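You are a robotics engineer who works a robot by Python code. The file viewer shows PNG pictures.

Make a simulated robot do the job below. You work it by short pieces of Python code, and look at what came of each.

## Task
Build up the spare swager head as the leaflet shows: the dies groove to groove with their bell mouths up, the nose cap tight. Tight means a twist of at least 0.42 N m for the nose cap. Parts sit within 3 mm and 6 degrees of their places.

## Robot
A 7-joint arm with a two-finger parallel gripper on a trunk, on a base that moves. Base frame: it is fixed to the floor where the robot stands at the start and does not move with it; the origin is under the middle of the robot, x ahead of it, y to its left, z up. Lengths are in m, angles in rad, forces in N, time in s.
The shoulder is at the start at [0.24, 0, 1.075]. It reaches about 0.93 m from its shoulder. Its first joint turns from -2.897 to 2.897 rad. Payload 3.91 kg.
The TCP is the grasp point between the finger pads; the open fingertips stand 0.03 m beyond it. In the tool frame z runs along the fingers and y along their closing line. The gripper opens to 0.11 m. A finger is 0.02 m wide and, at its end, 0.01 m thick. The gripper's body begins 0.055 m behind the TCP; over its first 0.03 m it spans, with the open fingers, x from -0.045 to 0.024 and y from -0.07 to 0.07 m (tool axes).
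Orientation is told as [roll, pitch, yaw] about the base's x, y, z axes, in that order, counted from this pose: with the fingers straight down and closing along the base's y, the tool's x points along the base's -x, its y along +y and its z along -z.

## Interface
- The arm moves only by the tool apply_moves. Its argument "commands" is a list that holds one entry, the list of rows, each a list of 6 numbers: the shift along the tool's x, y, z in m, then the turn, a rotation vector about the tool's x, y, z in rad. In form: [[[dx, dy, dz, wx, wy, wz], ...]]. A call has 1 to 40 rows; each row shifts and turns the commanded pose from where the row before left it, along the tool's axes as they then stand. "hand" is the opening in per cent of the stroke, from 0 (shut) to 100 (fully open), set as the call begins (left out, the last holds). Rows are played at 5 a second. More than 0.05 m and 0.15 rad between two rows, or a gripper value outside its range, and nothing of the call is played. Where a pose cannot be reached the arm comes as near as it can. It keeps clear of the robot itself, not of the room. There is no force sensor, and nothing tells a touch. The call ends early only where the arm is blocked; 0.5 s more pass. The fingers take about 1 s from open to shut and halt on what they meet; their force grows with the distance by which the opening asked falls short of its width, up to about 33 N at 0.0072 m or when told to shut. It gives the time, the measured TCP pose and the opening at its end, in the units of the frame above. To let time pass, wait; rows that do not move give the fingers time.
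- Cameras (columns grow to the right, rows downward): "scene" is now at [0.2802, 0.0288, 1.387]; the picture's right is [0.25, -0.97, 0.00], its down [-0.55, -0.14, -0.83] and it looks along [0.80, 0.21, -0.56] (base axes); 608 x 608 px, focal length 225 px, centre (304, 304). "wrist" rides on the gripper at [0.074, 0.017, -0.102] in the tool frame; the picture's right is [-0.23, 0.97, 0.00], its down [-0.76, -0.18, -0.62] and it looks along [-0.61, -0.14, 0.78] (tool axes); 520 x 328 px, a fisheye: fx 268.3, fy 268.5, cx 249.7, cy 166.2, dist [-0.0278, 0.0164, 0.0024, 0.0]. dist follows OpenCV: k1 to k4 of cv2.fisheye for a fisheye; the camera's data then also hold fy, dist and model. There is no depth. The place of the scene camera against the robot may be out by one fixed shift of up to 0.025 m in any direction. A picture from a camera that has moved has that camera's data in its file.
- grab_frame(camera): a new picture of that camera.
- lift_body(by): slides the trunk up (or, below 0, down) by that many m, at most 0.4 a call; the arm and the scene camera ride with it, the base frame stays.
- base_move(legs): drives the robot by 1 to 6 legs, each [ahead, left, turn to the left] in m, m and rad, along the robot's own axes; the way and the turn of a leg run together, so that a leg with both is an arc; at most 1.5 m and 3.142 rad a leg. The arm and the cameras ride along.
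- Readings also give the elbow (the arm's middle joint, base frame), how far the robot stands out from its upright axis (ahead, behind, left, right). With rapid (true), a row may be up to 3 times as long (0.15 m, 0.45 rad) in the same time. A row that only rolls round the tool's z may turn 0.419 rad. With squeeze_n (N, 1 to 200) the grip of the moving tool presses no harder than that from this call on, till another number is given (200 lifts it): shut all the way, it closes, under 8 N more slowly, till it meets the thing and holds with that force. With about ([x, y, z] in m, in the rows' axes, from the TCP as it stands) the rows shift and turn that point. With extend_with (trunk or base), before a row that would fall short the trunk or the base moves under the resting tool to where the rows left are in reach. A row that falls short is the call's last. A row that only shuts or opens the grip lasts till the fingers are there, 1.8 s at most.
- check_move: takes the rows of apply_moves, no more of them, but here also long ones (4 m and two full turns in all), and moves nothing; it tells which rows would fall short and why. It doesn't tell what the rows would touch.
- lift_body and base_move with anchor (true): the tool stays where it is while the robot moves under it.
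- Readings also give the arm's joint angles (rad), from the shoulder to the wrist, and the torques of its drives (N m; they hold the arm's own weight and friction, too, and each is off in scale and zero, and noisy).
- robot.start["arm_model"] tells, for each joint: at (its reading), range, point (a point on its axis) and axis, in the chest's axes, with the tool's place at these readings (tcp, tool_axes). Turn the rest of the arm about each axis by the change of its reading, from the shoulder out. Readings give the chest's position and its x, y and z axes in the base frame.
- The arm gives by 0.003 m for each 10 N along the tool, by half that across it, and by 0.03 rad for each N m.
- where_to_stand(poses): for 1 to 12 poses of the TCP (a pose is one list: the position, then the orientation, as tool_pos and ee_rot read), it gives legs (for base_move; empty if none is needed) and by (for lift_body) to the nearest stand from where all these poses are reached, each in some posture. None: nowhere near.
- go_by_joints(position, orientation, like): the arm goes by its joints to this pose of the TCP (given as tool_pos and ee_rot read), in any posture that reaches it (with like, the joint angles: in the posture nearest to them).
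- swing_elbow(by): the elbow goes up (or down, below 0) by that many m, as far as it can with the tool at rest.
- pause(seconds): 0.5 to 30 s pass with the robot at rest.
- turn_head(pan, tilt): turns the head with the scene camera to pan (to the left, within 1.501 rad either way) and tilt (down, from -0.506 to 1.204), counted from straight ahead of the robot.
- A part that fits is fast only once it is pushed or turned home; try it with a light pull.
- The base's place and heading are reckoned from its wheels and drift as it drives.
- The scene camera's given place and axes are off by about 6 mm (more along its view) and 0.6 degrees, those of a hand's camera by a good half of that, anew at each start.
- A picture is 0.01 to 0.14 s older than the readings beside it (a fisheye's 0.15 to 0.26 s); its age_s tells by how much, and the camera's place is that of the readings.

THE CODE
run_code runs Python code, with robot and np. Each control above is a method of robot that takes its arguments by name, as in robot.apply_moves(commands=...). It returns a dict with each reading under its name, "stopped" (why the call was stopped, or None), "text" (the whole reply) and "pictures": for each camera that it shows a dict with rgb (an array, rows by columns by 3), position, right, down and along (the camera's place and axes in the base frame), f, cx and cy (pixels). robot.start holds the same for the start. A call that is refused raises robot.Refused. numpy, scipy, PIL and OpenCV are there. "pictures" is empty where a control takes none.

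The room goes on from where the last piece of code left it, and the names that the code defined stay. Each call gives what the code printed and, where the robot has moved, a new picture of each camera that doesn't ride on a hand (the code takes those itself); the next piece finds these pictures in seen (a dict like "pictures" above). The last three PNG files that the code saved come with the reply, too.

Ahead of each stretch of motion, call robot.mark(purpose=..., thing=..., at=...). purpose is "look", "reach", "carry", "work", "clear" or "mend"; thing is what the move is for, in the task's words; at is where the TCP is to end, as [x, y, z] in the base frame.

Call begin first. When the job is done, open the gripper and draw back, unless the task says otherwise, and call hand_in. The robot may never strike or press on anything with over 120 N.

Request:
begin()

```text
The code runs in /workdir/runs/start0.
time_s: 0.0
tool_pos: [0.5572, -0.2691, 1.0301]
ee_rot: [0.0, 0.0, -0.002]
grip_width: 0.1101
joint angles: [1.73, 1.74, -1.241, 2.005, 1.869, -1.791, 0.339]
joint torques: [-0.35, 13.23, 8.11, -2.39, -0.04, -0.1, 0.01]
elbow: [0.2181, -0.3539, 1.1426]
trunk travel left (down, up): [-0.59, 0.093]
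robot x, y, heading: [0.0021, 0.0013, 0.002]
stands out: [0.604, 0.34, 0.34, 0.422]
chest position: [0.1395, -0.0011, 1.0743]
chest axes: [[1.0, 0.0, 0.0], [0.0, 1.0, 0.0], [0.0, 0.0, 1.0]]
head pan, tilt: [0.255, 0.6]
at 0 s; pictures: scene
```

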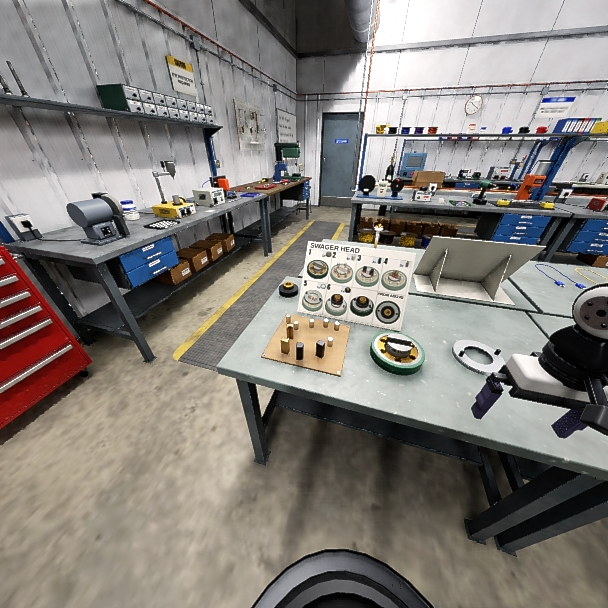

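```python
from PIL import Image
import cv2, json
print(robot.start.keys())
for k,v in robot.start.items():
    if k not in('pictures',): print(k, v)
p=robot.start['pictures']['scene']
print({k:v for k,v in p.items() if k!='rgb'})
def crop(rgb,x0,y0,x1,y1,s,name):
    im=Image.fromarray(rgb[y0:y1,x0:x1]).resize(((x1-x0)*s,(y1-y0)*s),Image.LANCZOS); im.save(name)
crop(p['rgb'],290,230,430,340,8,'leaf.png')
crop(p['rgb'],250,260,530,400,5,'bench.png')
w=robot.grab_frame(camera='wrist')
print(w.keys())
wp=w['pictures']['wrist']
print({k:v for k,v in wp.items() if k!='rgb'})
crop(wp['rgb'],0,0,520,328,2,'w.png')
```

```text
dict_keys(['stopped', 'text', 'time_s', 'tool_pos', 'ee_rot', 'grip_width', 'joint angles', 'joint torques', 'elbow', 'trunk travel left (down, up)', 'robot x, y, heading', 'stands out', 'chest position', 'chest axes', 'head pan, tilt', 'pictures', 'arm_model'])
stopped None
text time_s: 0.0
tool_pos: [0.5572, -0.2691, 1.0301]
ee_rot: [0.0, 0.0, -0.002]
grip_width: 0.1101
joint angles: [1.73, 1.74, -1.241, 2.005, 1.869, -1.791, 0.339]
joint torques: [-0.35, 13.23, 8.11, -2.39, -0.04, -0.1, 0.01]
elbow: [0.2181, -0.3539, 1.1426]
trunk travel left (down, up): [-0.59, 0.093]
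robot x, y, heading: [0.0021, 0.0013, 0.002]
stands out: [0.604, 0.34, 0.34, 0.422]
chest position: [0.1395, -0.0011, 1.0743]
chest axes: [[1.0, 0.0, 0.0], [0.0, 1.0, 0.0], [0.0, 0.0, 1.0]]
head pan, tilt: [0.255, 0.6]
time_s 0.0
tool_pos [0.5572, -0.2691, 1.0301]
ee_rot [0.0, 0.0, -0.002]
grip_width 0.1101
joint angles [1.73, 1.74, -1.241, 2.005, 1.869, -1.791, 0.339]
joint torques [-0.35, 13.23, 8.11, -2.39, -0.04, -0.1, 0.01]
elbow [0.2181, -0.3539, 1.1426]
trunk travel left (down, up) [-0.59, 0.093]
robot x, y, heading [0.0021, 0.0013, 0.002]
stands out [0.604, 0.34, 0.34, 0.422]
chest position [0.1395, -0.0011, 1.0743]
chest axes [[1.0, 0.0, 0.0], [0.0, 1.0, 0.0], [0.0, 0.0, 1.0]]
head pan, tilt [0.255, 0.6]
arm_model {'at': [1.72997, 1.7394, -1.24075, 2.00626, 1.86995, -1.79158, 0.33912], 'range': [[-2.86234, 2.86234], [-1.15192, 2.16421], [-2.56563, 2.56563], [0.03491, 2.56563], [-2.86234, 2.86234], [-2.00713, 2.00713], [-3.00197, 3.00197]], 'point': [[0.1, 0.0, 0.1], [0.1, 0.0, 0.0], [0.0831, -0.1051, 0.0181], [0.077, -0.3538, 0.0717], [0.1921, -0.3491, 0.107], [0.4175, -0.27, 0.1606], [0.4175, -0.2699, 0.0906]], 'axis': [[0.0, 0.0, -1.0], [-0.9874, 0.1585, 0.0], [-0.1562, -0.9734, 0.1679], [-0.2948, 0.2081, 0.9326], [0.9207, 0.3233, 0.2188], [0.3315, -0.9435, -0.0007], [-0.0003, 0.0007, -1.0]], 'slides': [False, False, False, False, False, False, False], 'tcp': [0.4174, -0.2699, -0.0444], 'tool_axes': [[-1.0, 0.0012, 0.0003], [0.0012, 1.0, 0.0007], [-0.0003, 0.0007, -1.0]]}
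{'position': array([0.2802, 0.0288, 1.387 ]), 'right': array([ 0.2525, -0.9676,  0.    ]), 'down': array([-0.5463, -0.1425, -0.8254]), 'along': array([ 0.7987,  0.2084, -0.5646]), 'f': 225.1, 'cx': 304.0, 'cy': 304.0, 'age_s': 0.117}
dict_keys(['stopped', 'text', 'taken', 'pictures'])
{'position': array([ 0.4832, -0.2528,  1.1315]), 'right': array([ 2.293e-01,  9.734e-01, -1.000e-04]), 'down': array([ 0.7615, -0.1792,  0.6228]), 'along': array([ 0.6063, -0.1429, -0.7823]), 'f': 268.3, 'cx': 249.7, 'cy': 166.2, 'fy': 268.5, 'dist': array([-0.0278,  0.0164,  0.0024,  0.    ]), 'model': 'fisheye', 'age_s': 0.183}
at 0 s; pictures: leaf.png, bench.png, w.png
```

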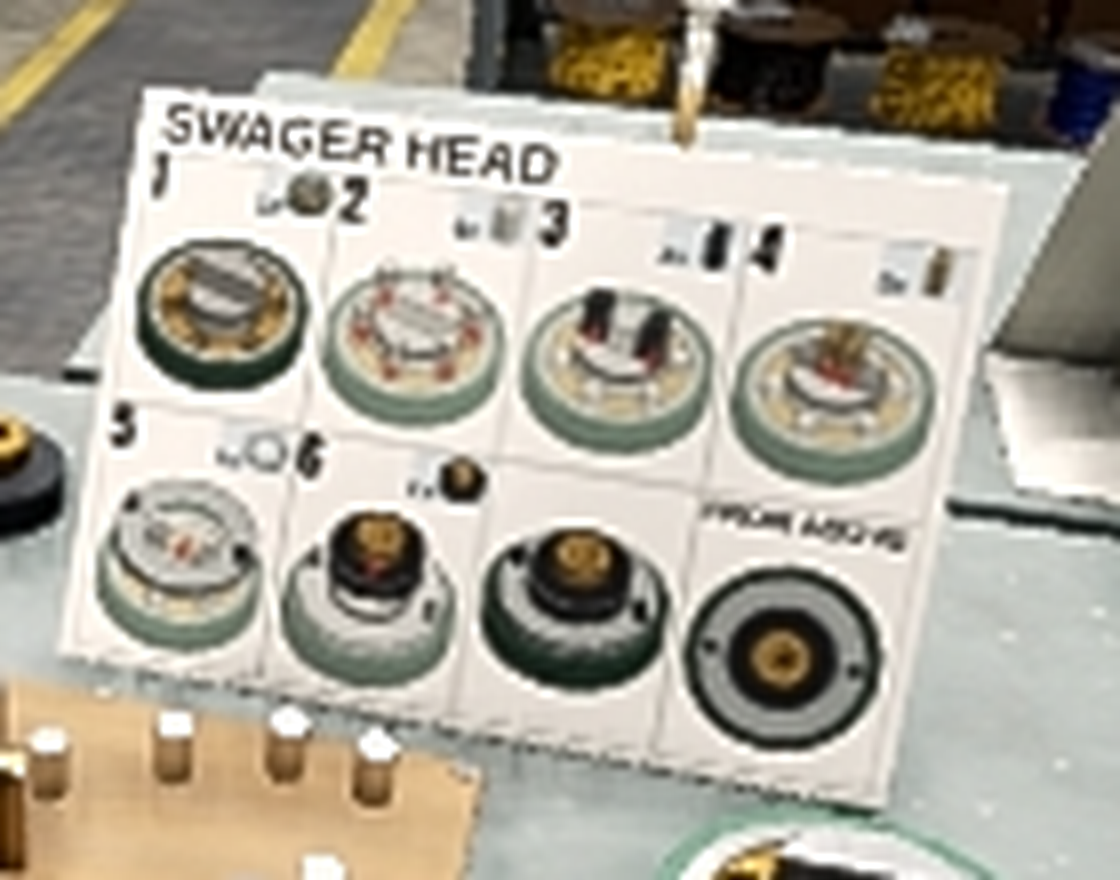

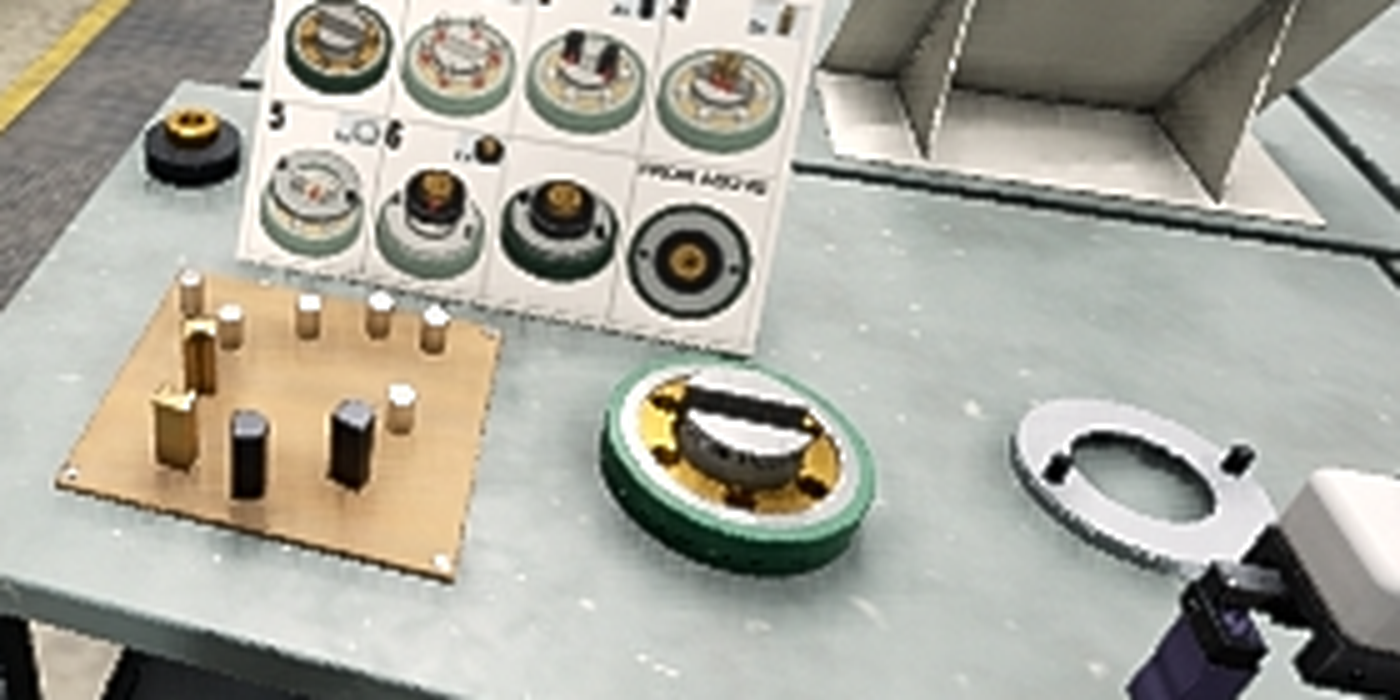

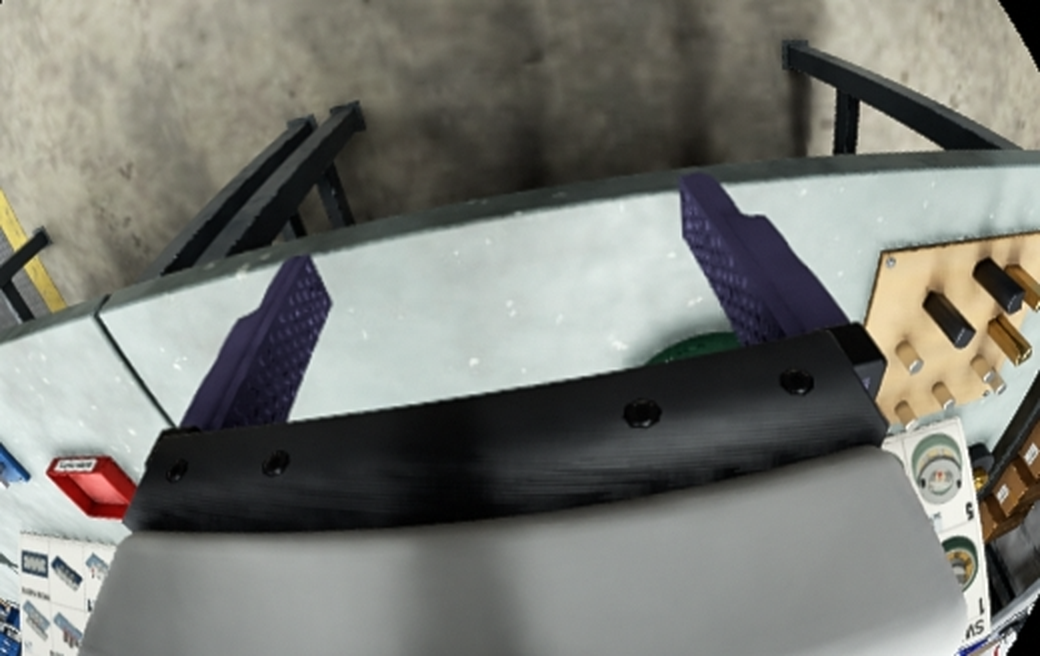

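```python
from scipy.spatial.transform import Rotation as Rot
np.set_printoptions(precision=4,suppress=True)
def ray(c,u,v):
    if c.get('model')=='fisheye':
        K=np.array([[c['f'],0,c['cx']],[0,c['fy'],c['cy']],[0,0,1.]])
        xd=(u-c['cx'])/c['f']; yd=(v-c['cy'])/c['fy']; td=np.hypot(xd,yd); k=c['dist']; t=td
        for i in range(20):
            t=t-(t*(1+k[0]*t**2+k[1]*t**4+k[2]*t**6+k[3]*t**8)-td)/(1+3*k[0]*t**2+5*k[1]*t**4+7*k[2]*t**6+9*k[3]*t**8)
        s=np.sin(t)/td if td>1e-9 else 1
        d=np.array([xd*s,yd*s,np.cos(t)])
    else:
        d=np.array([(u-c['cx'])/c['f'],(v-c['cy'])/c['f'],1.])
    D=d[0]*np.array(c['right'])+d[1]*np.array(c['down'])+d[2]*np.array(c['along'])
    return D/np.linalg.norm(D)
def proj(c,P):
    P=np.asarray(P,float); d=P-np.array(c['position'])
    x=d@np.array(c['right']); y=d@np.array(c['down']); z=d@np.array(c['along'])
    if c.get('model')=='fisheye':
        r=np.hypot(x,y); t=np.arctan2(r,z); k=c['dist']; td=t*(1+k[0]*t**2+k[1]*t**4+k[2]*t**6+k[3]*t**8)
        r=np.maximum(r,1e-12)
        return np.stack([c['cx']+c['f']*td*x/r, c['cy']+c['fy']*td*y/r],-1)
    return np.stack([c['cx']+c['f']*x/z, c['cy']+c['f']*y/z],-1)
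def onz(c,u,v,z):
    d=ray(c,u,v); o=np.array(c['position']); return o+d*(z-o[2])/d[2]
def tri(obs):
    A=np.zeros((3,3)); b=np.zeros(3)
    for c,u,v in obs:
        d=ray(c,u,v); M=np.eye(3)-np.outer(d,d); A+=M; b+=M@np.array(c['position'])
    P=np.linalg.solve(A,b)
    return P,[np.round(proj(c,P)-[u,v],1) for c,u,v in obs]
S0=p; W0=wp
print(tri([(S0,338,372.6),(W0,445.5,131.5)]))
print('backer top',tri([(S0,250+352/5,260+412/5),(W0,963/2,335/2)]))
for z in (0.8,0.85):
  for n,(u,v) in dict(head=(250+740/5,260+480/5),ring=(250+1145/5,260+485/5),cap=(250+192/5,260+165/5),tr1=(250+60/5,260+485/5),tr2=(250+452/5,260+578/5),tr3=(250+500/5,260+333/5),tr4=(250+182/5,260+272/5),leafL=(250+240/5,260+262/5),leafR=(250+752/5,260+355/5),corner=(218,368),edge=(560,457),edge2=(400,413)).items():
    print(z,n,onz(S0,u,v,z))
```

```text
(array([0.7516, 0.0419, 0.8013]), [array([-0.3,  2.4]), array([0.9, 4.2])])
backer top (array([0.8094, 0.1136, 0.8576]), [array([-0.7,  2.9]), array([0.7, 5.3])])
0.8 head [ 0.8848 -0.1489  0.8   ]
0.8 ring [ 0.9503 -0.4178  0.8   ]
0.8 cap [1.1848 0.345  0.8   ]
0.8 tr1 [0.762  0.3037 0.8   ]
0.8 tr2 [0.7527 0.0335 0.8   ]
0.8 tr3 [1.0014 0.0255 0.8   ]
0.8 tr4 [1.0142 0.299  0.8   ]
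0.8 leafL [1.0409 0.2544 0.8   ]
0.8 leafR [ 1.0244 -0.1685  0.8   ]
0.8 corner [0.6819 0.4236 0.8   ]
0.8 edge [ 0.6528 -0.4869  0.8   ]
0.8 edge2 [ 0.6709 -0.1375  0.8   ]
0.85 head [ 0.8333 -0.1337  0.85  ]
0.85 ring [ 0.8932 -0.3797  0.85  ]
0.85 cap [1.1077 0.3181 0.85  ]
0.85 tr1 [0.721  0.2803 0.85  ]
0.85 tr2 [0.7124 0.0331 0.85  ]
0.85 tr3 [0.9399 0.0258 0.85  ]
0.85 tr4 [0.9517 0.276  0.85  ]
0.85 leafL [0.9761 0.2352 0.85  ]
0.85 leafR [ 0.961  -0.1517  0.85  ]
0.85 corner [0.6476 0.39   0.85  ]
0.85 edge [ 0.6211 -0.443   0.85  ]
0.85 edge2 [ 0.6376 -0.1234  0.85  ]
at 0 s; pictures: none, as the robot has not moved
```

```python
AM=robot.start['arm_model']
Q0=np.array(AM['at']); RNG=np.array(AM['range']); PT=np.array(AM['point']); AX=np.array(AM['axis']); AX/=np.linalg.norm(AX,axis=1)[:,None]
def fk(q):
    R=np.eye(3); t=np.zeros(3); pts=[]
    for i in range(7):
        pts.append(R@PT[i]+t)
        Ri=Rot.from_rotvec(AX[i]*(q[i]-Q0[i])).as_matrix(); ti=PT[i]-Ri@PT[i]
        t=R@ti+t; R=R@Ri
    return R@np.array(AM['tcp'])+t, R@np.array(AM['tool_axes']).T, np.array(pts)
print(fk(Q0))
poses=[[0.85,-0.14,0.89,0,0,0],[0.92,-0.40,0.86,0,0,0],[1.14,0.33,0.86,0,0,0.5],[1.14,0.33,0.95,0,0,0.5],[0.98,0.28,0.86,0,0,0],[0.79,0.2,0.88,0,0,0]]
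r=robot.where_to_stand(poses=poses); print(r)
crop(S0['rgb'],200,340,608,608,3,'under.png')
for n,(u,v) in dict(legL=(261,463),legR=(470,537),legR2=(503,553),baseF=(345,549)).items(): print(n,onz(S0,u,v,0.0),onz(S0,u,v,0.3))
```

```text
(array([ 0.4174, -0.2699, -0.0444]), array([[-1.    ,  0.0012, -0.0003],
       [ 0.0012,  1.    ,  0.0007],
       [ 0.0003,  0.0007, -1.    ]]), array([[ 0.1   ,  0.    ,  0.1   ],
       [ 0.1   ,  0.    ,  0.    ],
       [ 0.0831, -0.1051,  0.0181],
       [ 0.077 , -0.3538,  0.0717],
       [ 0.1921, -0.3491,  0.107 ],
       [ 0.4175, -0.27  ,  0.1606],
       [ 0.4175, -0.2699,  0.0906]]))
{'stopped': None, 'text': 'legs: [[0.45, 0.0, 0.0], [0.0, 0.0, 0.262]]\nby: -0.2', 'legs': [[0.45, 0.0, 0.0], [0.0, 0.0, 0.262]], 'by': -0.2, 'pictures': {}}
legL [0.7208 0.3824 0.    ] [0.6255 0.3059 0.3   ]
legR [ 0.6902 -0.6092  0.    ] [ 0.6015 -0.4712  0.3   ]
legR2 [ 0.6722 -0.7265  0.    ] [ 0.5874 -0.5631  0.3   ]
baseF [ 0.5173 -0.0878  0.    ] [ 0.466  -0.0625  0.3   ]
at 0 s; pictures: scene, under.png
```

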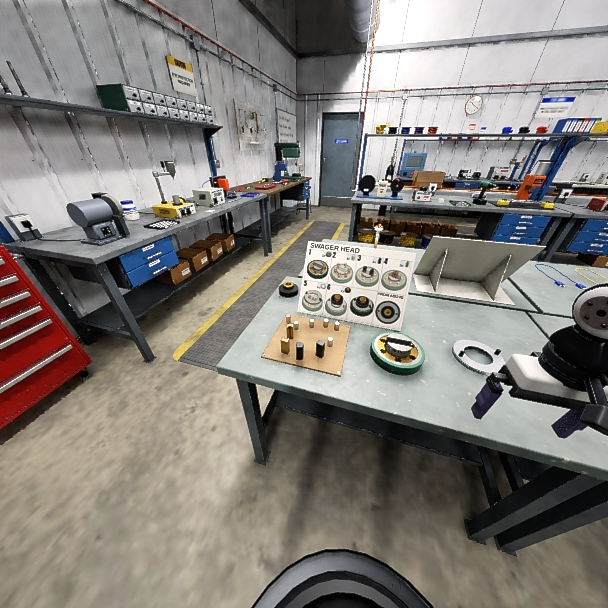

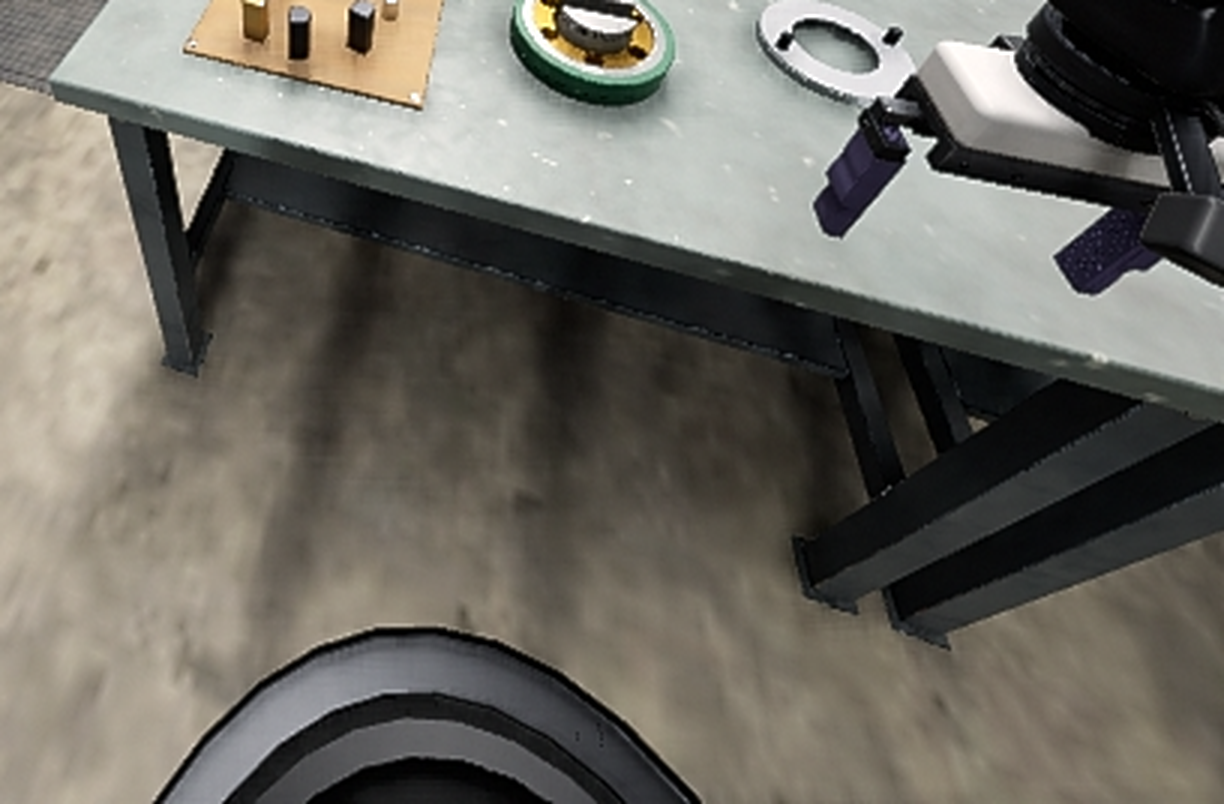

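```python
robot.mark(purpose="reach",thing="swager head parts on the bench",at=[0.857,-0.235,1.03])
r=robot.base_move(legs=[[0.30,0.035,0.0]]); print(r['text'])
r=robot.turn_head(pan=0.0,tilt=1.1); print(r['text'])
S1=robot.grab_frame(camera='scene')['pictures']['scene']
W1=robot.grab_frame(camera='wrist')['pictures']['wrist']
crop(W1['rgb'],0,0,520,328,2,'w.png')
```

```text
time_s: 2.3
tool_pos: [0.8566, -0.2311, 1.0309]
ee_rot: [0.0, 0.001, 0.005]
grip_width: 0.1101
joint angles: [1.73, 1.74, -1.241, 2.005, 1.869, -1.791, 0.339]
joint torques: [-0.23, 12.98, 8.56, -1.82, -0.08, -0.08, 0.03]
elbow: [0.5156, -0.3166, 1.1457]
trunk travel left (down, up): [-0.59, 0.093]
robot x, y, heading: [0.2979, 0.0389, 0.009]
stands out: [0.604, 0.34, 0.34, 0.422]
chest position: [0.4374, 0.0357, 1.074]
chest axes: [[1.0, 0.0045, -0.0003], [-0.0045, 1.0, 0.0001], [0.0003, -0.0001, 1.0]]
head pan, tilt: [0.255, 0.6]
time_s: 3.6
tool_pos: [0.857, -0.2309, 1.0311]
ee_rot: [0.0, 0.001, 0.005]
grip_width: 0.1101
joint angles: [1.73, 1.74, -1.241, 2.005, 1.869, -1.791, 0.339]
joint torques: [-0.24, 12.52, 8.76, -1.94, -0.05, -0.07, 0.06]
elbow: [0.5163, -0.3173, 1.1467]
trunk travel left (down, up): [-0.59, 0.093]
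robot x, y, heading: [0.2973, 0.0349, 0.005]
stands out: [0.604, 0.34, 0.34, 0.422]
chest position: [0.4378, 0.0359, 1.0741]
chest axes: [[1.0, 0.0044, 0.0], [-0.0044, 1.0, 0.0], [0.0, 0.0, 1.0]]
head pan, tilt: [0.0, 1.1]
at 4 s; pictures: scene, w.png
```

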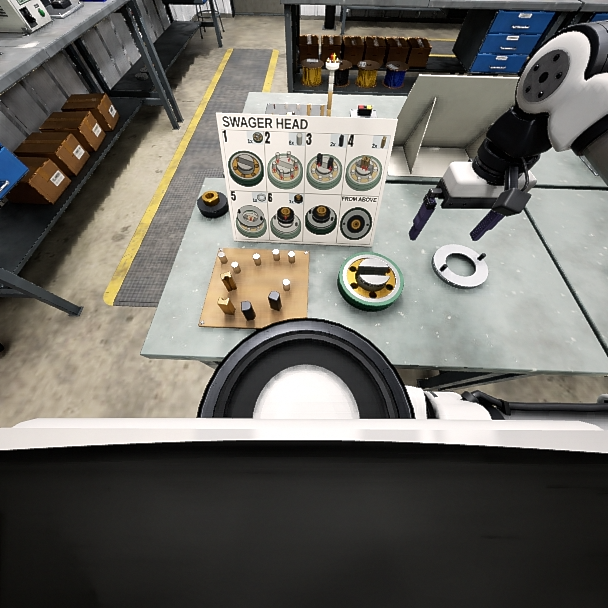

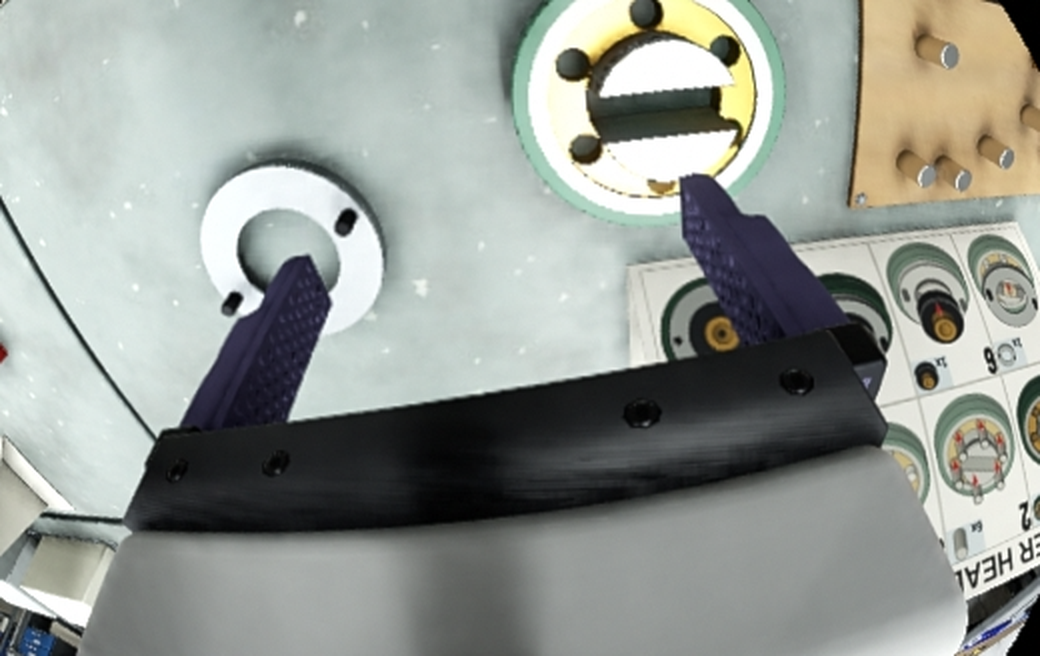

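```python
print({k:v for k,v in S1.items() if k!='rgb'}); print({k:v for k,v in W1.items() if k!='rgb'})
crop(S1['rgb'],210,108,402,252,7,'leaf.png')
crop(S1['rgb'],190,235,410,335,6,'bench.png')
crop(W1['rgb'],245,0,405,120,8,'w.png')
```

```text
{'position': array([0.5454, 0.0366, 1.3382]), 'right': array([ 0.0036, -1.    ,  0.    ]), 'down': array([-0.8909, -0.0032, -0.4542]), 'along': array([ 0.4542,  0.0016, -0.8909]), 'f': 225.1, 'cx': 304.0, 'cy': 304.0, 'age_s': 0.098}
{'position': array([ 0.7822, -0.2153,  1.1331]), 'right': array([ 0.2231,  0.9748, -0.0001]), 'down': array([ 0.7624, -0.1745,  0.6231]), 'along': array([ 0.6074, -0.1392, -0.7821]), 'f': 268.3, 'cx': 249.7, 'cy': 166.2, 'fy': 268.5, 'dist': array([-0.0278,  0.0164,  0.0024,  0.    ]), 'model': 'fisheye', 'age_s': 0.198}
at 4 s; pictures: leaf.png, bench.png, w.png
```

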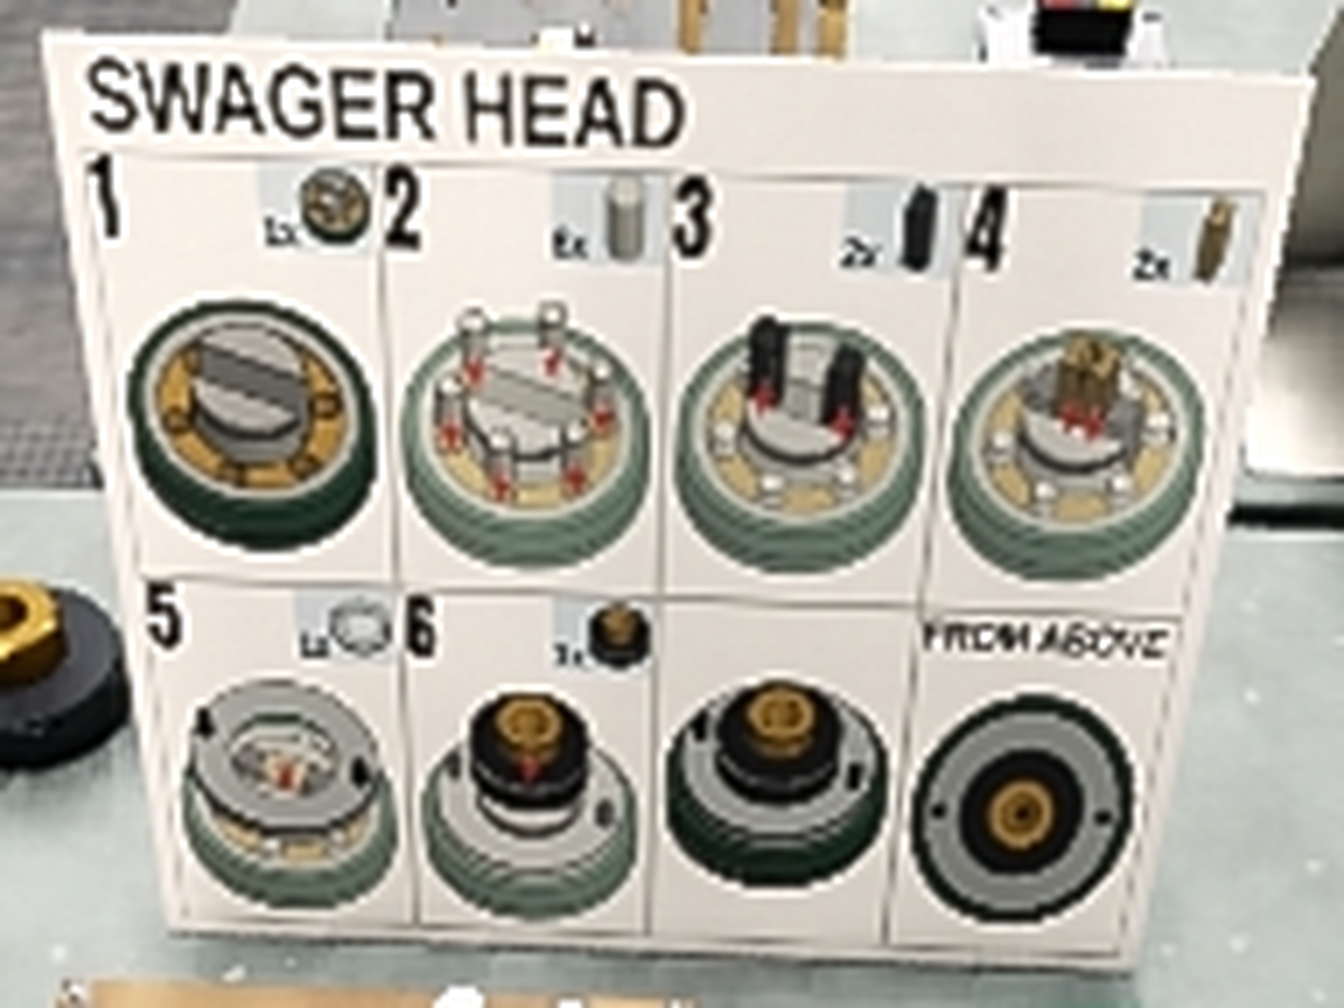

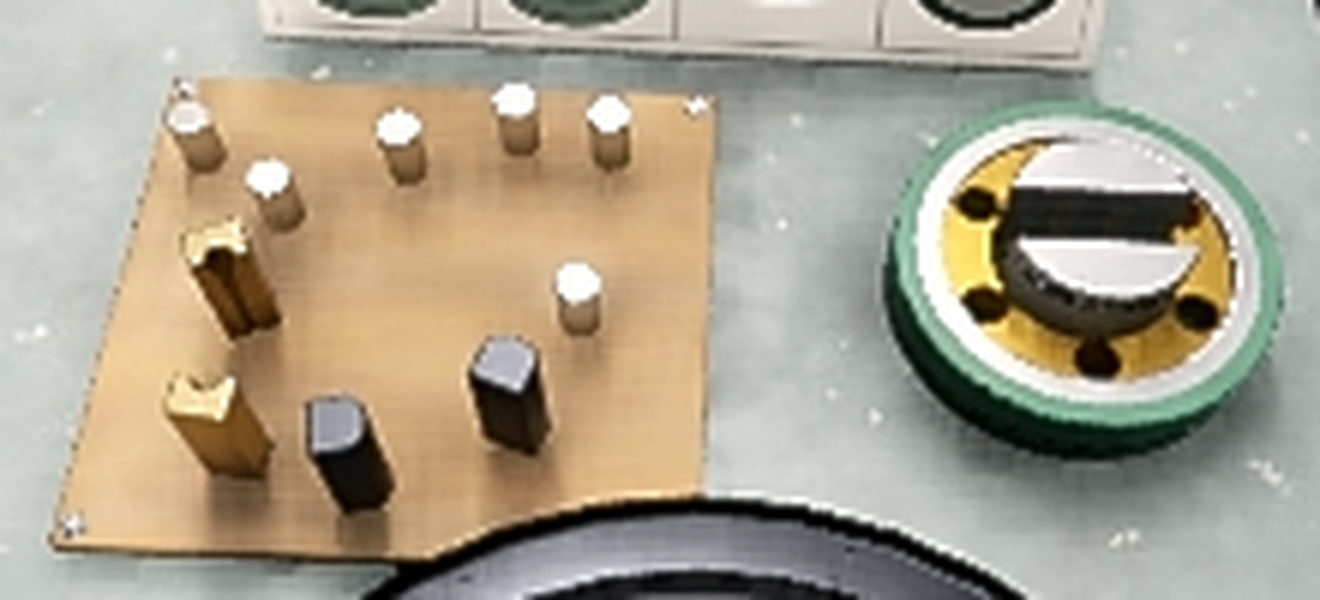

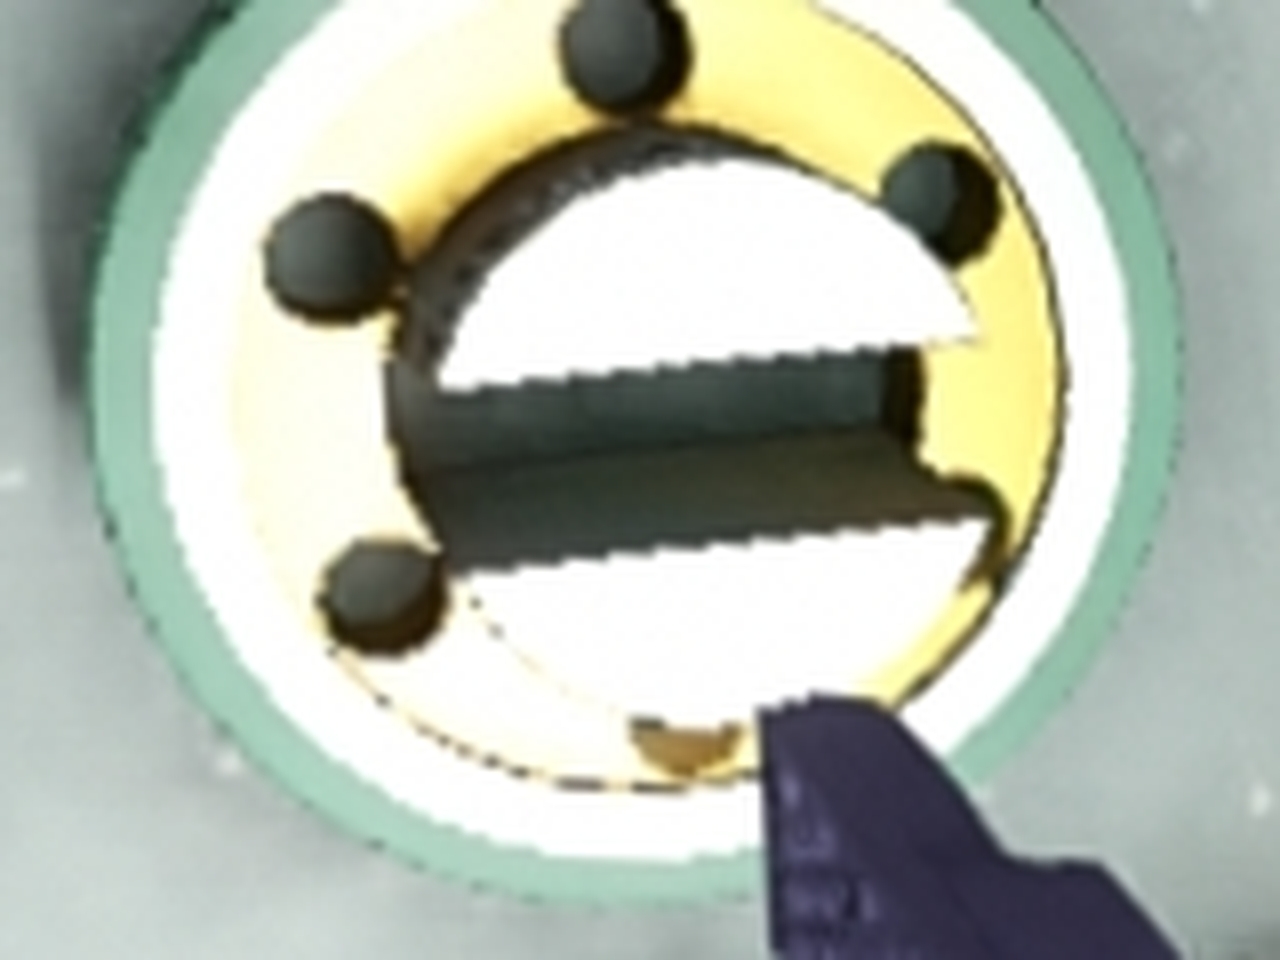

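```python
def s1(X,Y): return (S1,190+X/6,235+Y/6)
def s0(X,Y): return (S0,250+X/5,260+Y/5)
def w1(X,Y): return (W1,X/2,Y/2)
def w1h(X,Y): return (W1,245+X/8,Y/8)
T={'F':[s1(577,282),w1(948,55),s0(401,393)],'E':[s1(608,115),w1(924,176),s0(435,316)],'D':[s1(514,101),w1(960,181),s0(380,300)],'C':[s1(398,127),w1(1004,158),s0(309,302)],
'scrTR':[s1(696,106),w1(861,199)],'scrBL':[s1(71,524),s0(71,472)],
'hn':[s1(1096,360),w1h(627,50)],'hrn':[s1(1197,313),w1h(332,259)],'hln':[s1(982,305),w1h(941,204)],
'spNL':[s1(1016,237),w1h(982,340)],'spNR':[s1(1200,245),w1h(438,392)],'spFL':[s1(1012,186),w1h(995,518)],'spFR':[s1(1193,194),w1h(452,578)],
'A':[s1(189,117),s0(191,277)],'B':[s1(268,177),s0(230,312)],'die1':[s1(216,243),s0(198,329)],'die2':[s1(201,397),s0(174,399)],'bk1':[s1(335,425),s0(249,421)],'bk2':[s1(505,362),s0(353,412)],
'leafTL':[(S1,210+42/7,108+32/7),(S0,290+142/8,230+88/8)],'leafTR':[(S1,210+1315/7,108+76/7),(S0,290+1008/8,230+185/8)],'leafBR':[(S1,210+1130/7,108+968/7),(S0,290+885/8,230+808/8),w1(628,268)],
'cap':[(S1,210.7,195.5),s0(192,118)],'knobN':[(S1,443,267),w1(347,224)],'knobF':[(S1,483,255.5),w1(230,307)]}
for k,v in T.items(): print(k,*tri(v))
crop(S1['rgb'],420,235,500,300,10,'ring.png')
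crop(S1['rgb'],188,180,240,228,14,'cap.png')
crop(S1['rgb'],210,262,294,326,14,'dies.png')
```

```text
F [0.8552 0.0823 0.8448] [array([0.6, 1.8]), array([5.5, 6.7]), array([0.9, 1.9])]
E [0.9477 0.072  0.8424] [array([0.4, 1.8]), array([4.2, 6.4]), array([0.6, 1.6])]
D [0.9558 0.1158 0.8422] [array([0.5, 1.8]), array([4.1, 6.5]), array([0.5, 1.7])]
C [0.9387 0.1679 0.843 ] [array([0.5, 2.1]), array([4.1, 6.6]), array([0.5, 1.7])]
scrTR [0.9758 0.0303 0.811 ] [array([0.7, 2.6]), array([2.2, 4.5])]
scrBL [0.7575 0.291  0.8206] [array([-0.2, -0. ]), array([0.1, 0.1])]
hn [ 0.8204 -0.1393  0.8402] [array([1.4, 1.8]), array([3.8, 3.6])]
hrn [ 0.8433 -0.1849  0.8418] [array([1.3, 1.5]), array([3.5, 3.1])]
hln [ 0.8485 -0.0944  0.8365] [array([1.2, 2.1]), array([3.5, 4.2])]
spNL [ 0.861  -0.1031  0.8693] [array([1.2, 2.3]), array([3.7, 4.9])]
spNR [ 0.8569 -0.1779  0.8724] [array([1.3, 1.8]), array([3.7, 3.8])]
spFL [ 0.8861 -0.1034  0.8706] [array([1. , 2.3]), array([3.3, 4.8])]
spFR [ 0.8831 -0.1797  0.8708] [array([1.2, 1.9]), array([3.6, 4.1])]
A [0.9461 0.2655 0.8503] [array([-0.5, -0.2]), array([0.3, 0.2])]
B [0.9119 0.224  0.8507] [array([-0.3, -0.1]), array([0.2, 0.1])]
die1 [0.8615 0.2322 0.8731] [array([-0.4, -0.1]), array([0.3, 0.1])]
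die2 [0.7892 0.226  0.8736] [array([-0.3, -0.1]), array([0.2, 0.1])]
bk1 [0.7722 0.1698 0.8837] [array([-0.5, -0.1]), array([0.3, 0.1])]
bk2 [0.8028 0.1088 0.8778] [array([-0.6, -0. ]), array([0.4, 0.1])]
leafTL [1.2103 0.2542 1.0617] [array([-0.3, -0.3]), array([0.1, 0.2])]
leafTR [ 1.1419 -0.1699  1.0773] [array([-0.5,  0.7]), array([ 0.3, -0.3])]
leafBR [ 1.0014 -0.1655  0.8149] [array([0.7, 1.5]), array([0.4, 0.8]), array([3.6, 4.4])]
cap [1.1861 0.3416 0.8515] [array([-0.7, -0.4]), array([0.3, 0.3])]
knobN [ 0.9023 -0.3335  0.8511] [array([1.4, 0.9]), array([2.9, 1.5])]
knobF [ 0.9209 -0.4232  0.8792] [array([0.4, 0. ]), array([0.5, 0. ])]
at 4 s; pictures: ring.png, cap.png, dies.png
```

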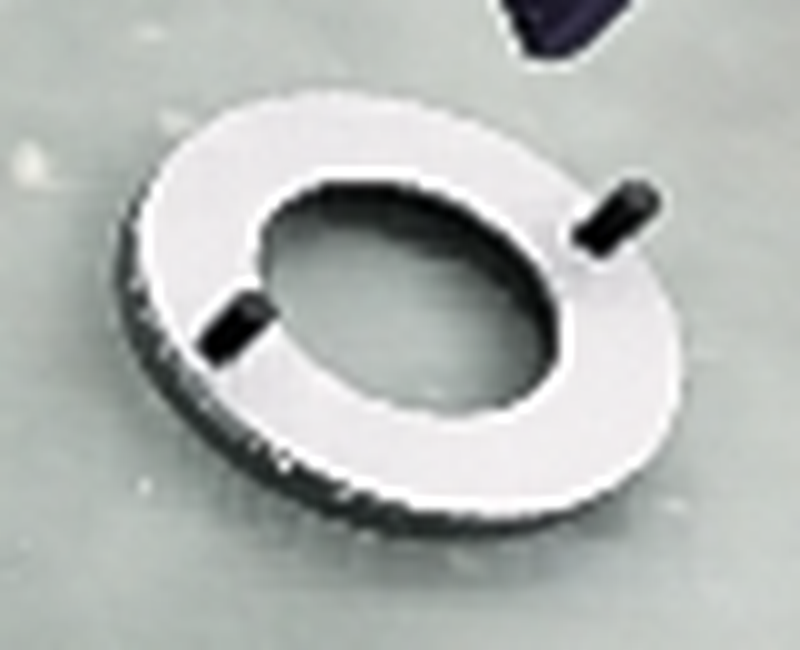

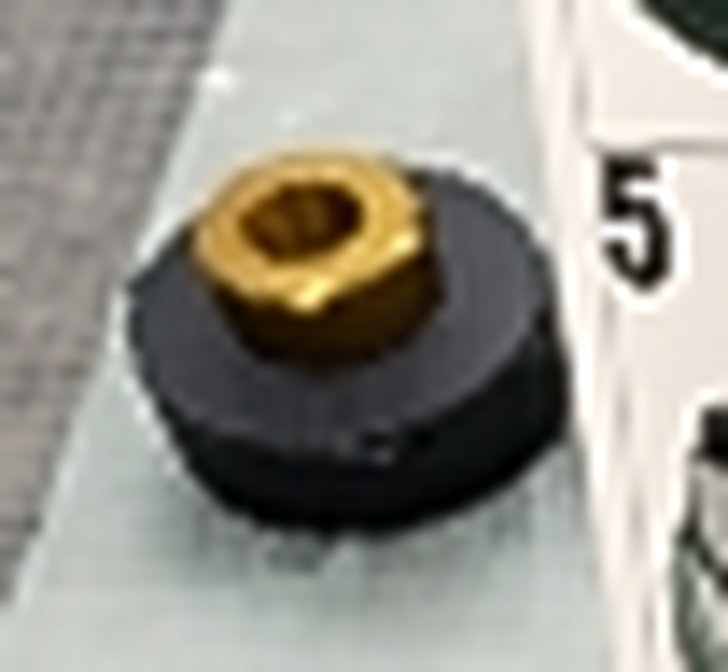

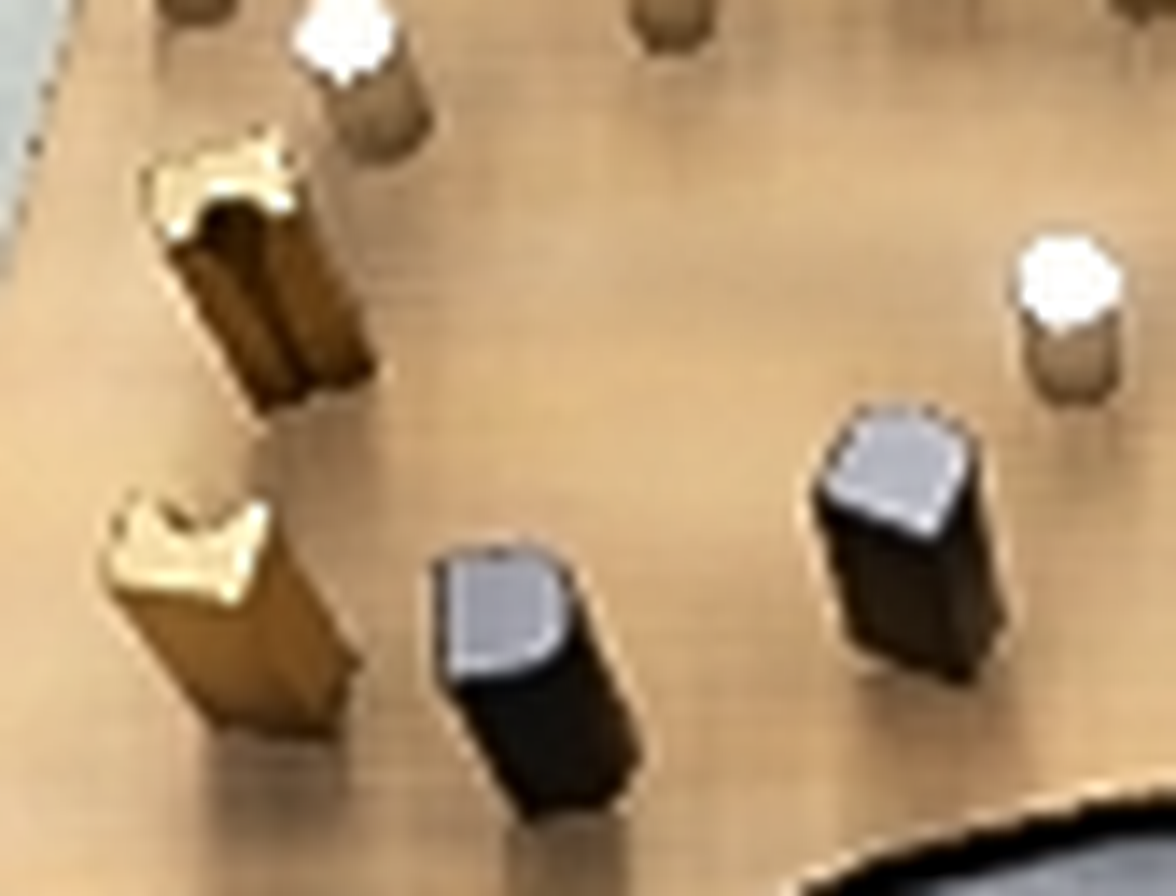

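```python
R00=np.diag([-1.,1.,-1.])
def Rof(rpy): return Rot.from_euler('xyz',rpy).as_matrix()@R00
def rpy_of(R): return Rot.from_matrix(R@R00.T).as_euler('xyz')
st=robot.start
Rt=Rof(st['ee_rot']); pt=np.array(st['tool_pos'])
Rc_w=np.array([W0['right'],W0['down'],W0['along']]).T
print(Rt.T@(W0['position']-pt)); print((Rt.T@Rc_w).T)
Rt1=Rof(r['ee_rot']); Rc1=np.array([W1['right'],W1['down'],W1['along']]).T
print(Rt1.T@(W1['position']-np.array(r['tool_pos']))); print((Rt1.T@Rc1).T)
print(robot.grab_frame(camera='wrist')['text'],robot.grab_frame(camera='wrist')['taken'])
for i in range(3):
    c=robot.grab_frame(camera='wrist')['pictures']['wrist']; print(c['position'],c['along'])
from PIL import ImageDraw
def view(c,x0,y0,x1,y1,s,name,pts=None,lines=None,gamma=1.0,grid=0,rot=False):
    a=c['rgb'][y0:y1,x0:x1].astype(float)/255
    a=(a**gamma*255).clip(0,255).astype(np.uint8)
    im=Image.fromarray(a).resize(((x1-x0)*s,(y1-y0)*s),Image.BICUBIC); d=ImageDraw.Draw(im)
    f=lambda q:((q[0]-x0)*s,(q[1]-y0)*s)
    if pts is not None:
        for q in pts:
            X,Y=f(q); d.line([X-5,Y,X+5,Y],fill=(255,0,0)); d.line([X,Y-5,X,Y+5],fill=(255,0,0))
    if lines is not None:
        for L in lines: d.line([f(q) for q in L],fill=(255,0,255),width=1)
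    if rot: im=im.rotate(180)
    if name: im.save(name)
    return im
tips=np.array([[sx*0.01,sy*yy,zz] for sx in(-1,1) for sy in(-1,1) for yy in(0.055,0.065) for zz in (0.03,0.0)])
uv=proj(W0,tips@Rt.T+pt)
view(W0,80,110,200,230,8,'a.png',pts=uv,gamma=0.55)
view(W0,320,70,440,190,8,'b.png',pts=uv,gamma=0.55)
```

```text
[ 0.074   0.0162 -0.1014]
[[-0.2274  0.9739  0.0001]
 [-0.7619 -0.1777 -0.6228]
 [-0.6066 -0.1417  0.7823]]
[ 0.0748  0.016  -0.1019]
[[-0.228   0.9737 -0.0001]
 [-0.7609 -0.1783 -0.6239]
 [-0.6075 -0.1422  0.7815]]
taken 
[ 0.7822 -0.2153  1.1331] [ 0.6074 -0.1392 -0.7821]
[ 0.7822 -0.2153  1.1331] [ 0.6074 -0.1392 -0.7821]
[ 0.7822 -0.2153  1.1331] [ 0.6074 -0.1392 -0.7821]
at 4 s; pictures: a.png, b.png
```

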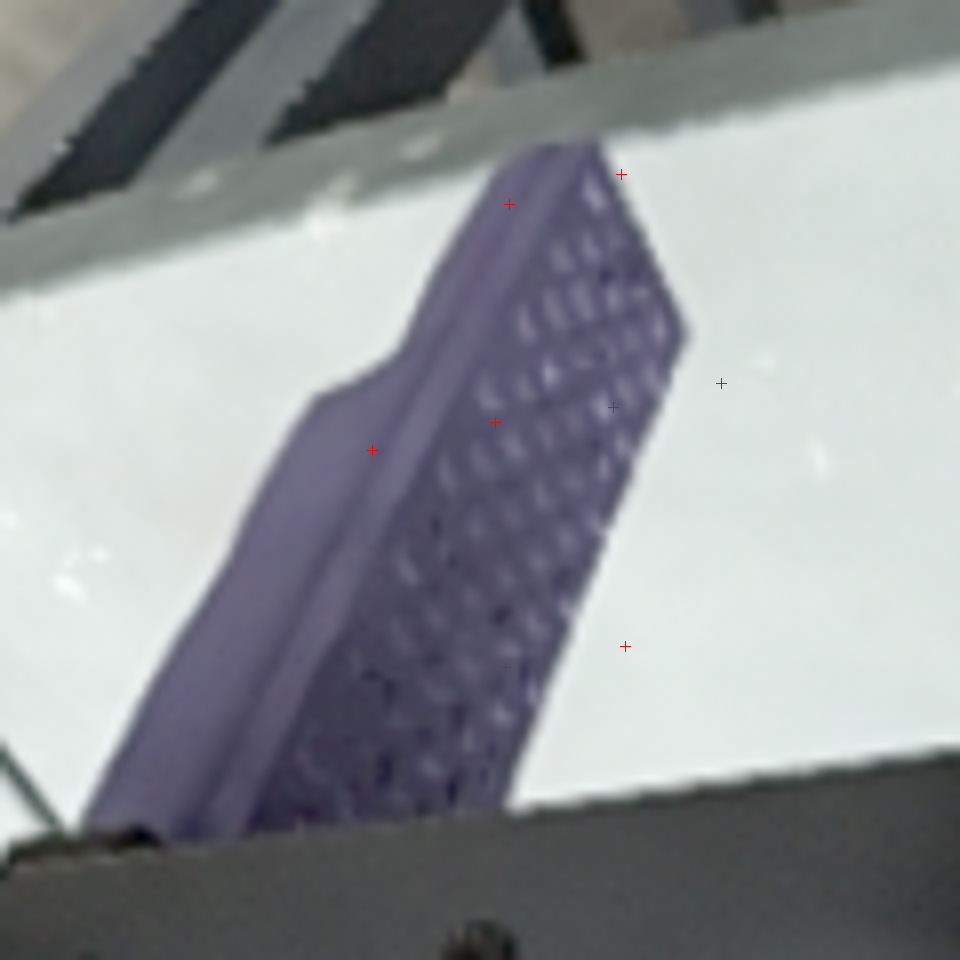

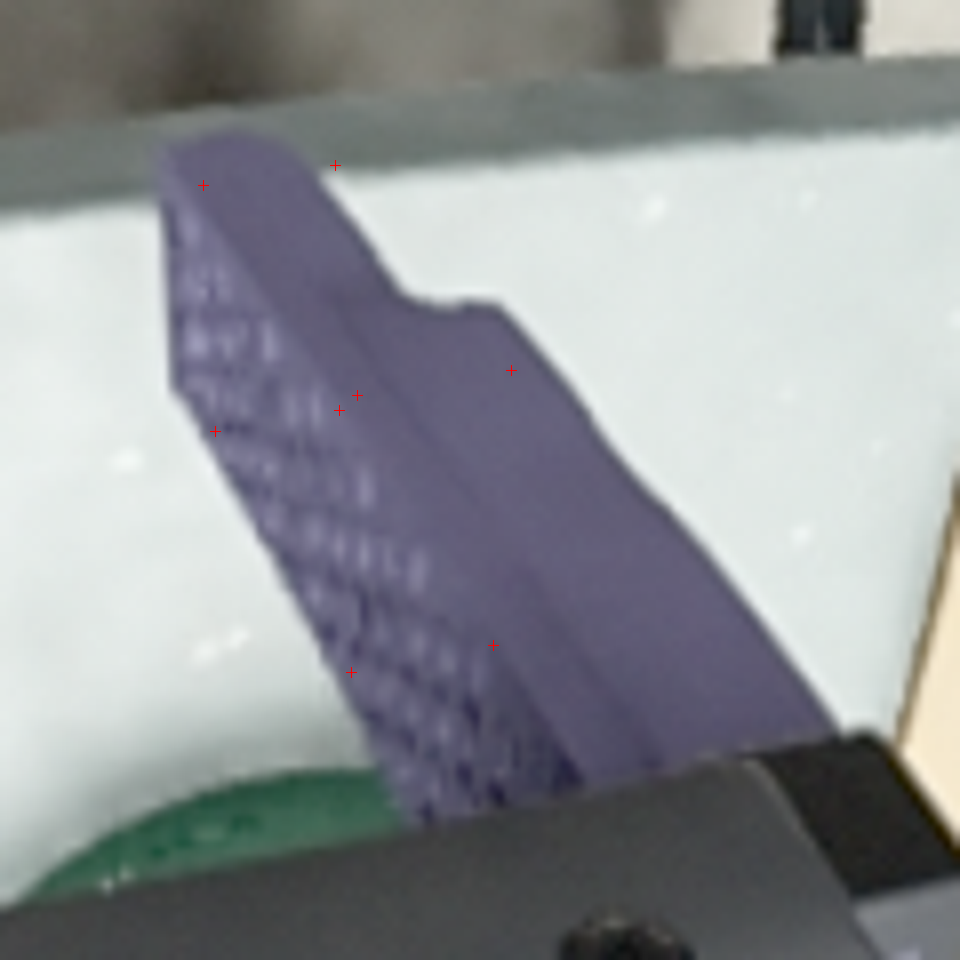

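```python
from scipy.spatial.transform import Slerp
import pickle
def Ryaw(psi): return Rof([0,0,psi])
class G: pass
g=G(); g.p=np.array([0.8568,-0.2310,1.0310]); g.R=Rof([0,0.001,0.005]); g.last=r; g.log=[]
def rows_for(poses,p0=None,R0=None):
    p=g.p if p0 is None else p0; R=g.R if R0 is None else R0; rows=[]
    for (pn,Rn) in poses:
        rows.append([float(x) for x in np.r_[R.T@(pn-p),Rot.from_matrix(R.T@Rn).as_rotvec()]]); p,R=pn,Rn
    return rows
def yaw_now(): return g.psi
g.psi=0.005
def path(wps,v=0.2,w=0.7,blend=0.03,acc=0.6,vend=None):
    """wps: list of (x,y,z,psi). Smooth, eased poses at 5 Hz through rounded corners."""
    P=np.array([np.r_[g.p,g.psi]]+[np.array(q,float) for q in wps])
    sc=np.array([1,1,1,v/w]); Q=P*sc
    pts=[Q[0]]
    for i in range(1,len(Q)-1):
        a=Q[i-1]-Q[i]; b=Q[i+1]-Q[i]; la=np.linalg.norm(a); lb=np.linalg.norm(b)
        if la<1e-9 or lb<1e-9: continue
        d=min(blend,la*0.5,lb*0.5); A=Q[i]+a/la*d; B=Q[i]+b/lb*d
        for t in np.linspace(0,1,12): pts.append((1-t)**2*A+2*t*(1-t)*Q[i]+t*t*B)
    pts.append(Q[-1]); pts=np.array(pts)
    s=np.r_[0,np.cumsum(np.linalg.norm(np.diff(pts,axis=0),axis=1))]; L=s[-1]
    if L<1e-7: return [P[-1]]
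    ss=np.linspace(0,L,400); vv=np.minimum(v,np.minimum(np.sqrt(2*acc*ss+1e-5),np.sqrt(2*acc*0.6*(L-ss)+1e-5)))
    tt=np.r_[0,np.cumsum(np.diff(ss)/(0.5*(vv[1:]+vv[:-1])))]
    n=max(1,int(np.ceil(tt[-1]/0.2))); si=np.interp(np.linspace(0,tt[-1],n+1)[1:],tt,ss)
    return [np.array([np.interp(x,s,pts[:,k]) for k in range(4)])/sc for x in si]
g.tilt=np.eye(3)
def play(seq,hand=None,check=False,**kw):
    poses=[(q[:3].copy(),Ryaw(q[3])@g.tilt) for q in seq]
    rows=rows_for(poses)
    if check: return robot.check_move(commands=[rows])['text']
    if hand is not None: kw['hand']=float(hand)
    r=robot.apply_moves(commands=[rows],**kw)
    g.p,g.R=poses[-1]; g.psi=seq[-1][3]; g.last=r
    e=np.array(r['tool_pos'])-g.p; er=Rot.from_matrix(Rof(r['ee_rot'])@g.R.T).as_rotvec()
    g.log.append((g.p.copy(),g.psi,r))
    print('t',r['time_s'],'n',len(rows),'pos',r['tool_pos'],'err mm',np.round(e*1000,1),'rot err',np.round(er,3),'grip',r['grip_width'],'stopped',r['stopped'])
    print('   q',r['joint angles'],'tq',r['joint torques'],'chest',r['chest position'],'elbow',r['elbow'])
    return r
def go(wps,hand=None,v=0.2,w=0.7,blend=0.03,acc=0.6,check=False,**kw):
    return play(path(wps,v,w,blend,acc),hand,check,**kw)
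def grip(hand,**kw): return play([np.r_[g.p,g.psi]],hand,**kw)
V={}
def snap(name):
    c=dict(robot.grab_frame(camera='wrist')['pictures']['wrist'])
    c['tp']=np.array(g.last['tool_pos']); c['tr']=np.array(g.last['ee_rot']); c['cp']=g.p.copy(); c['cR']=g.R.copy(); c['gw']=g.last['grip_width']; c['q']=np.array(g.last['joint angles']); c['chest']=np.array(g.last['chest position'])
    V[name]=c; return c
W1=snap('w1')
print(go([(0.862,-0.155,0.985,0),(0.852,-0.06,0.96,0),(0.85,0.08,0.93,0)],check=True))
robot.mark(purpose="reach",thing="first roller",at=[0.855,0.082,0.862])
r=go([(0.862,-0.165,0.985,0)])
c=snap('v1'); view(c,0,0,520,328,2,'w.png'); view(c,160,0,400,190,5,'a.png')
```

```text
every row is in reach
t 5.0 n 5 pos [0.862, -0.1663, 0.9847] err mm [ 0.  -1.3 -0.3] rot err [-0.     0.001  0.005] grip 0.1101 stopped None
   q [1.681, 1.77, -1.344, 2.169, 1.862, -1.642, 0.524] tq [0.17, 11.73, 8.0, -2.81, -0.04, 0.0, 0.04] chest [0.4377, 0.0359, 1.0743] elbow [0.5382, -0.3168, 1.1531]
at 5 s; pictures: scene, w.png, a.png
```

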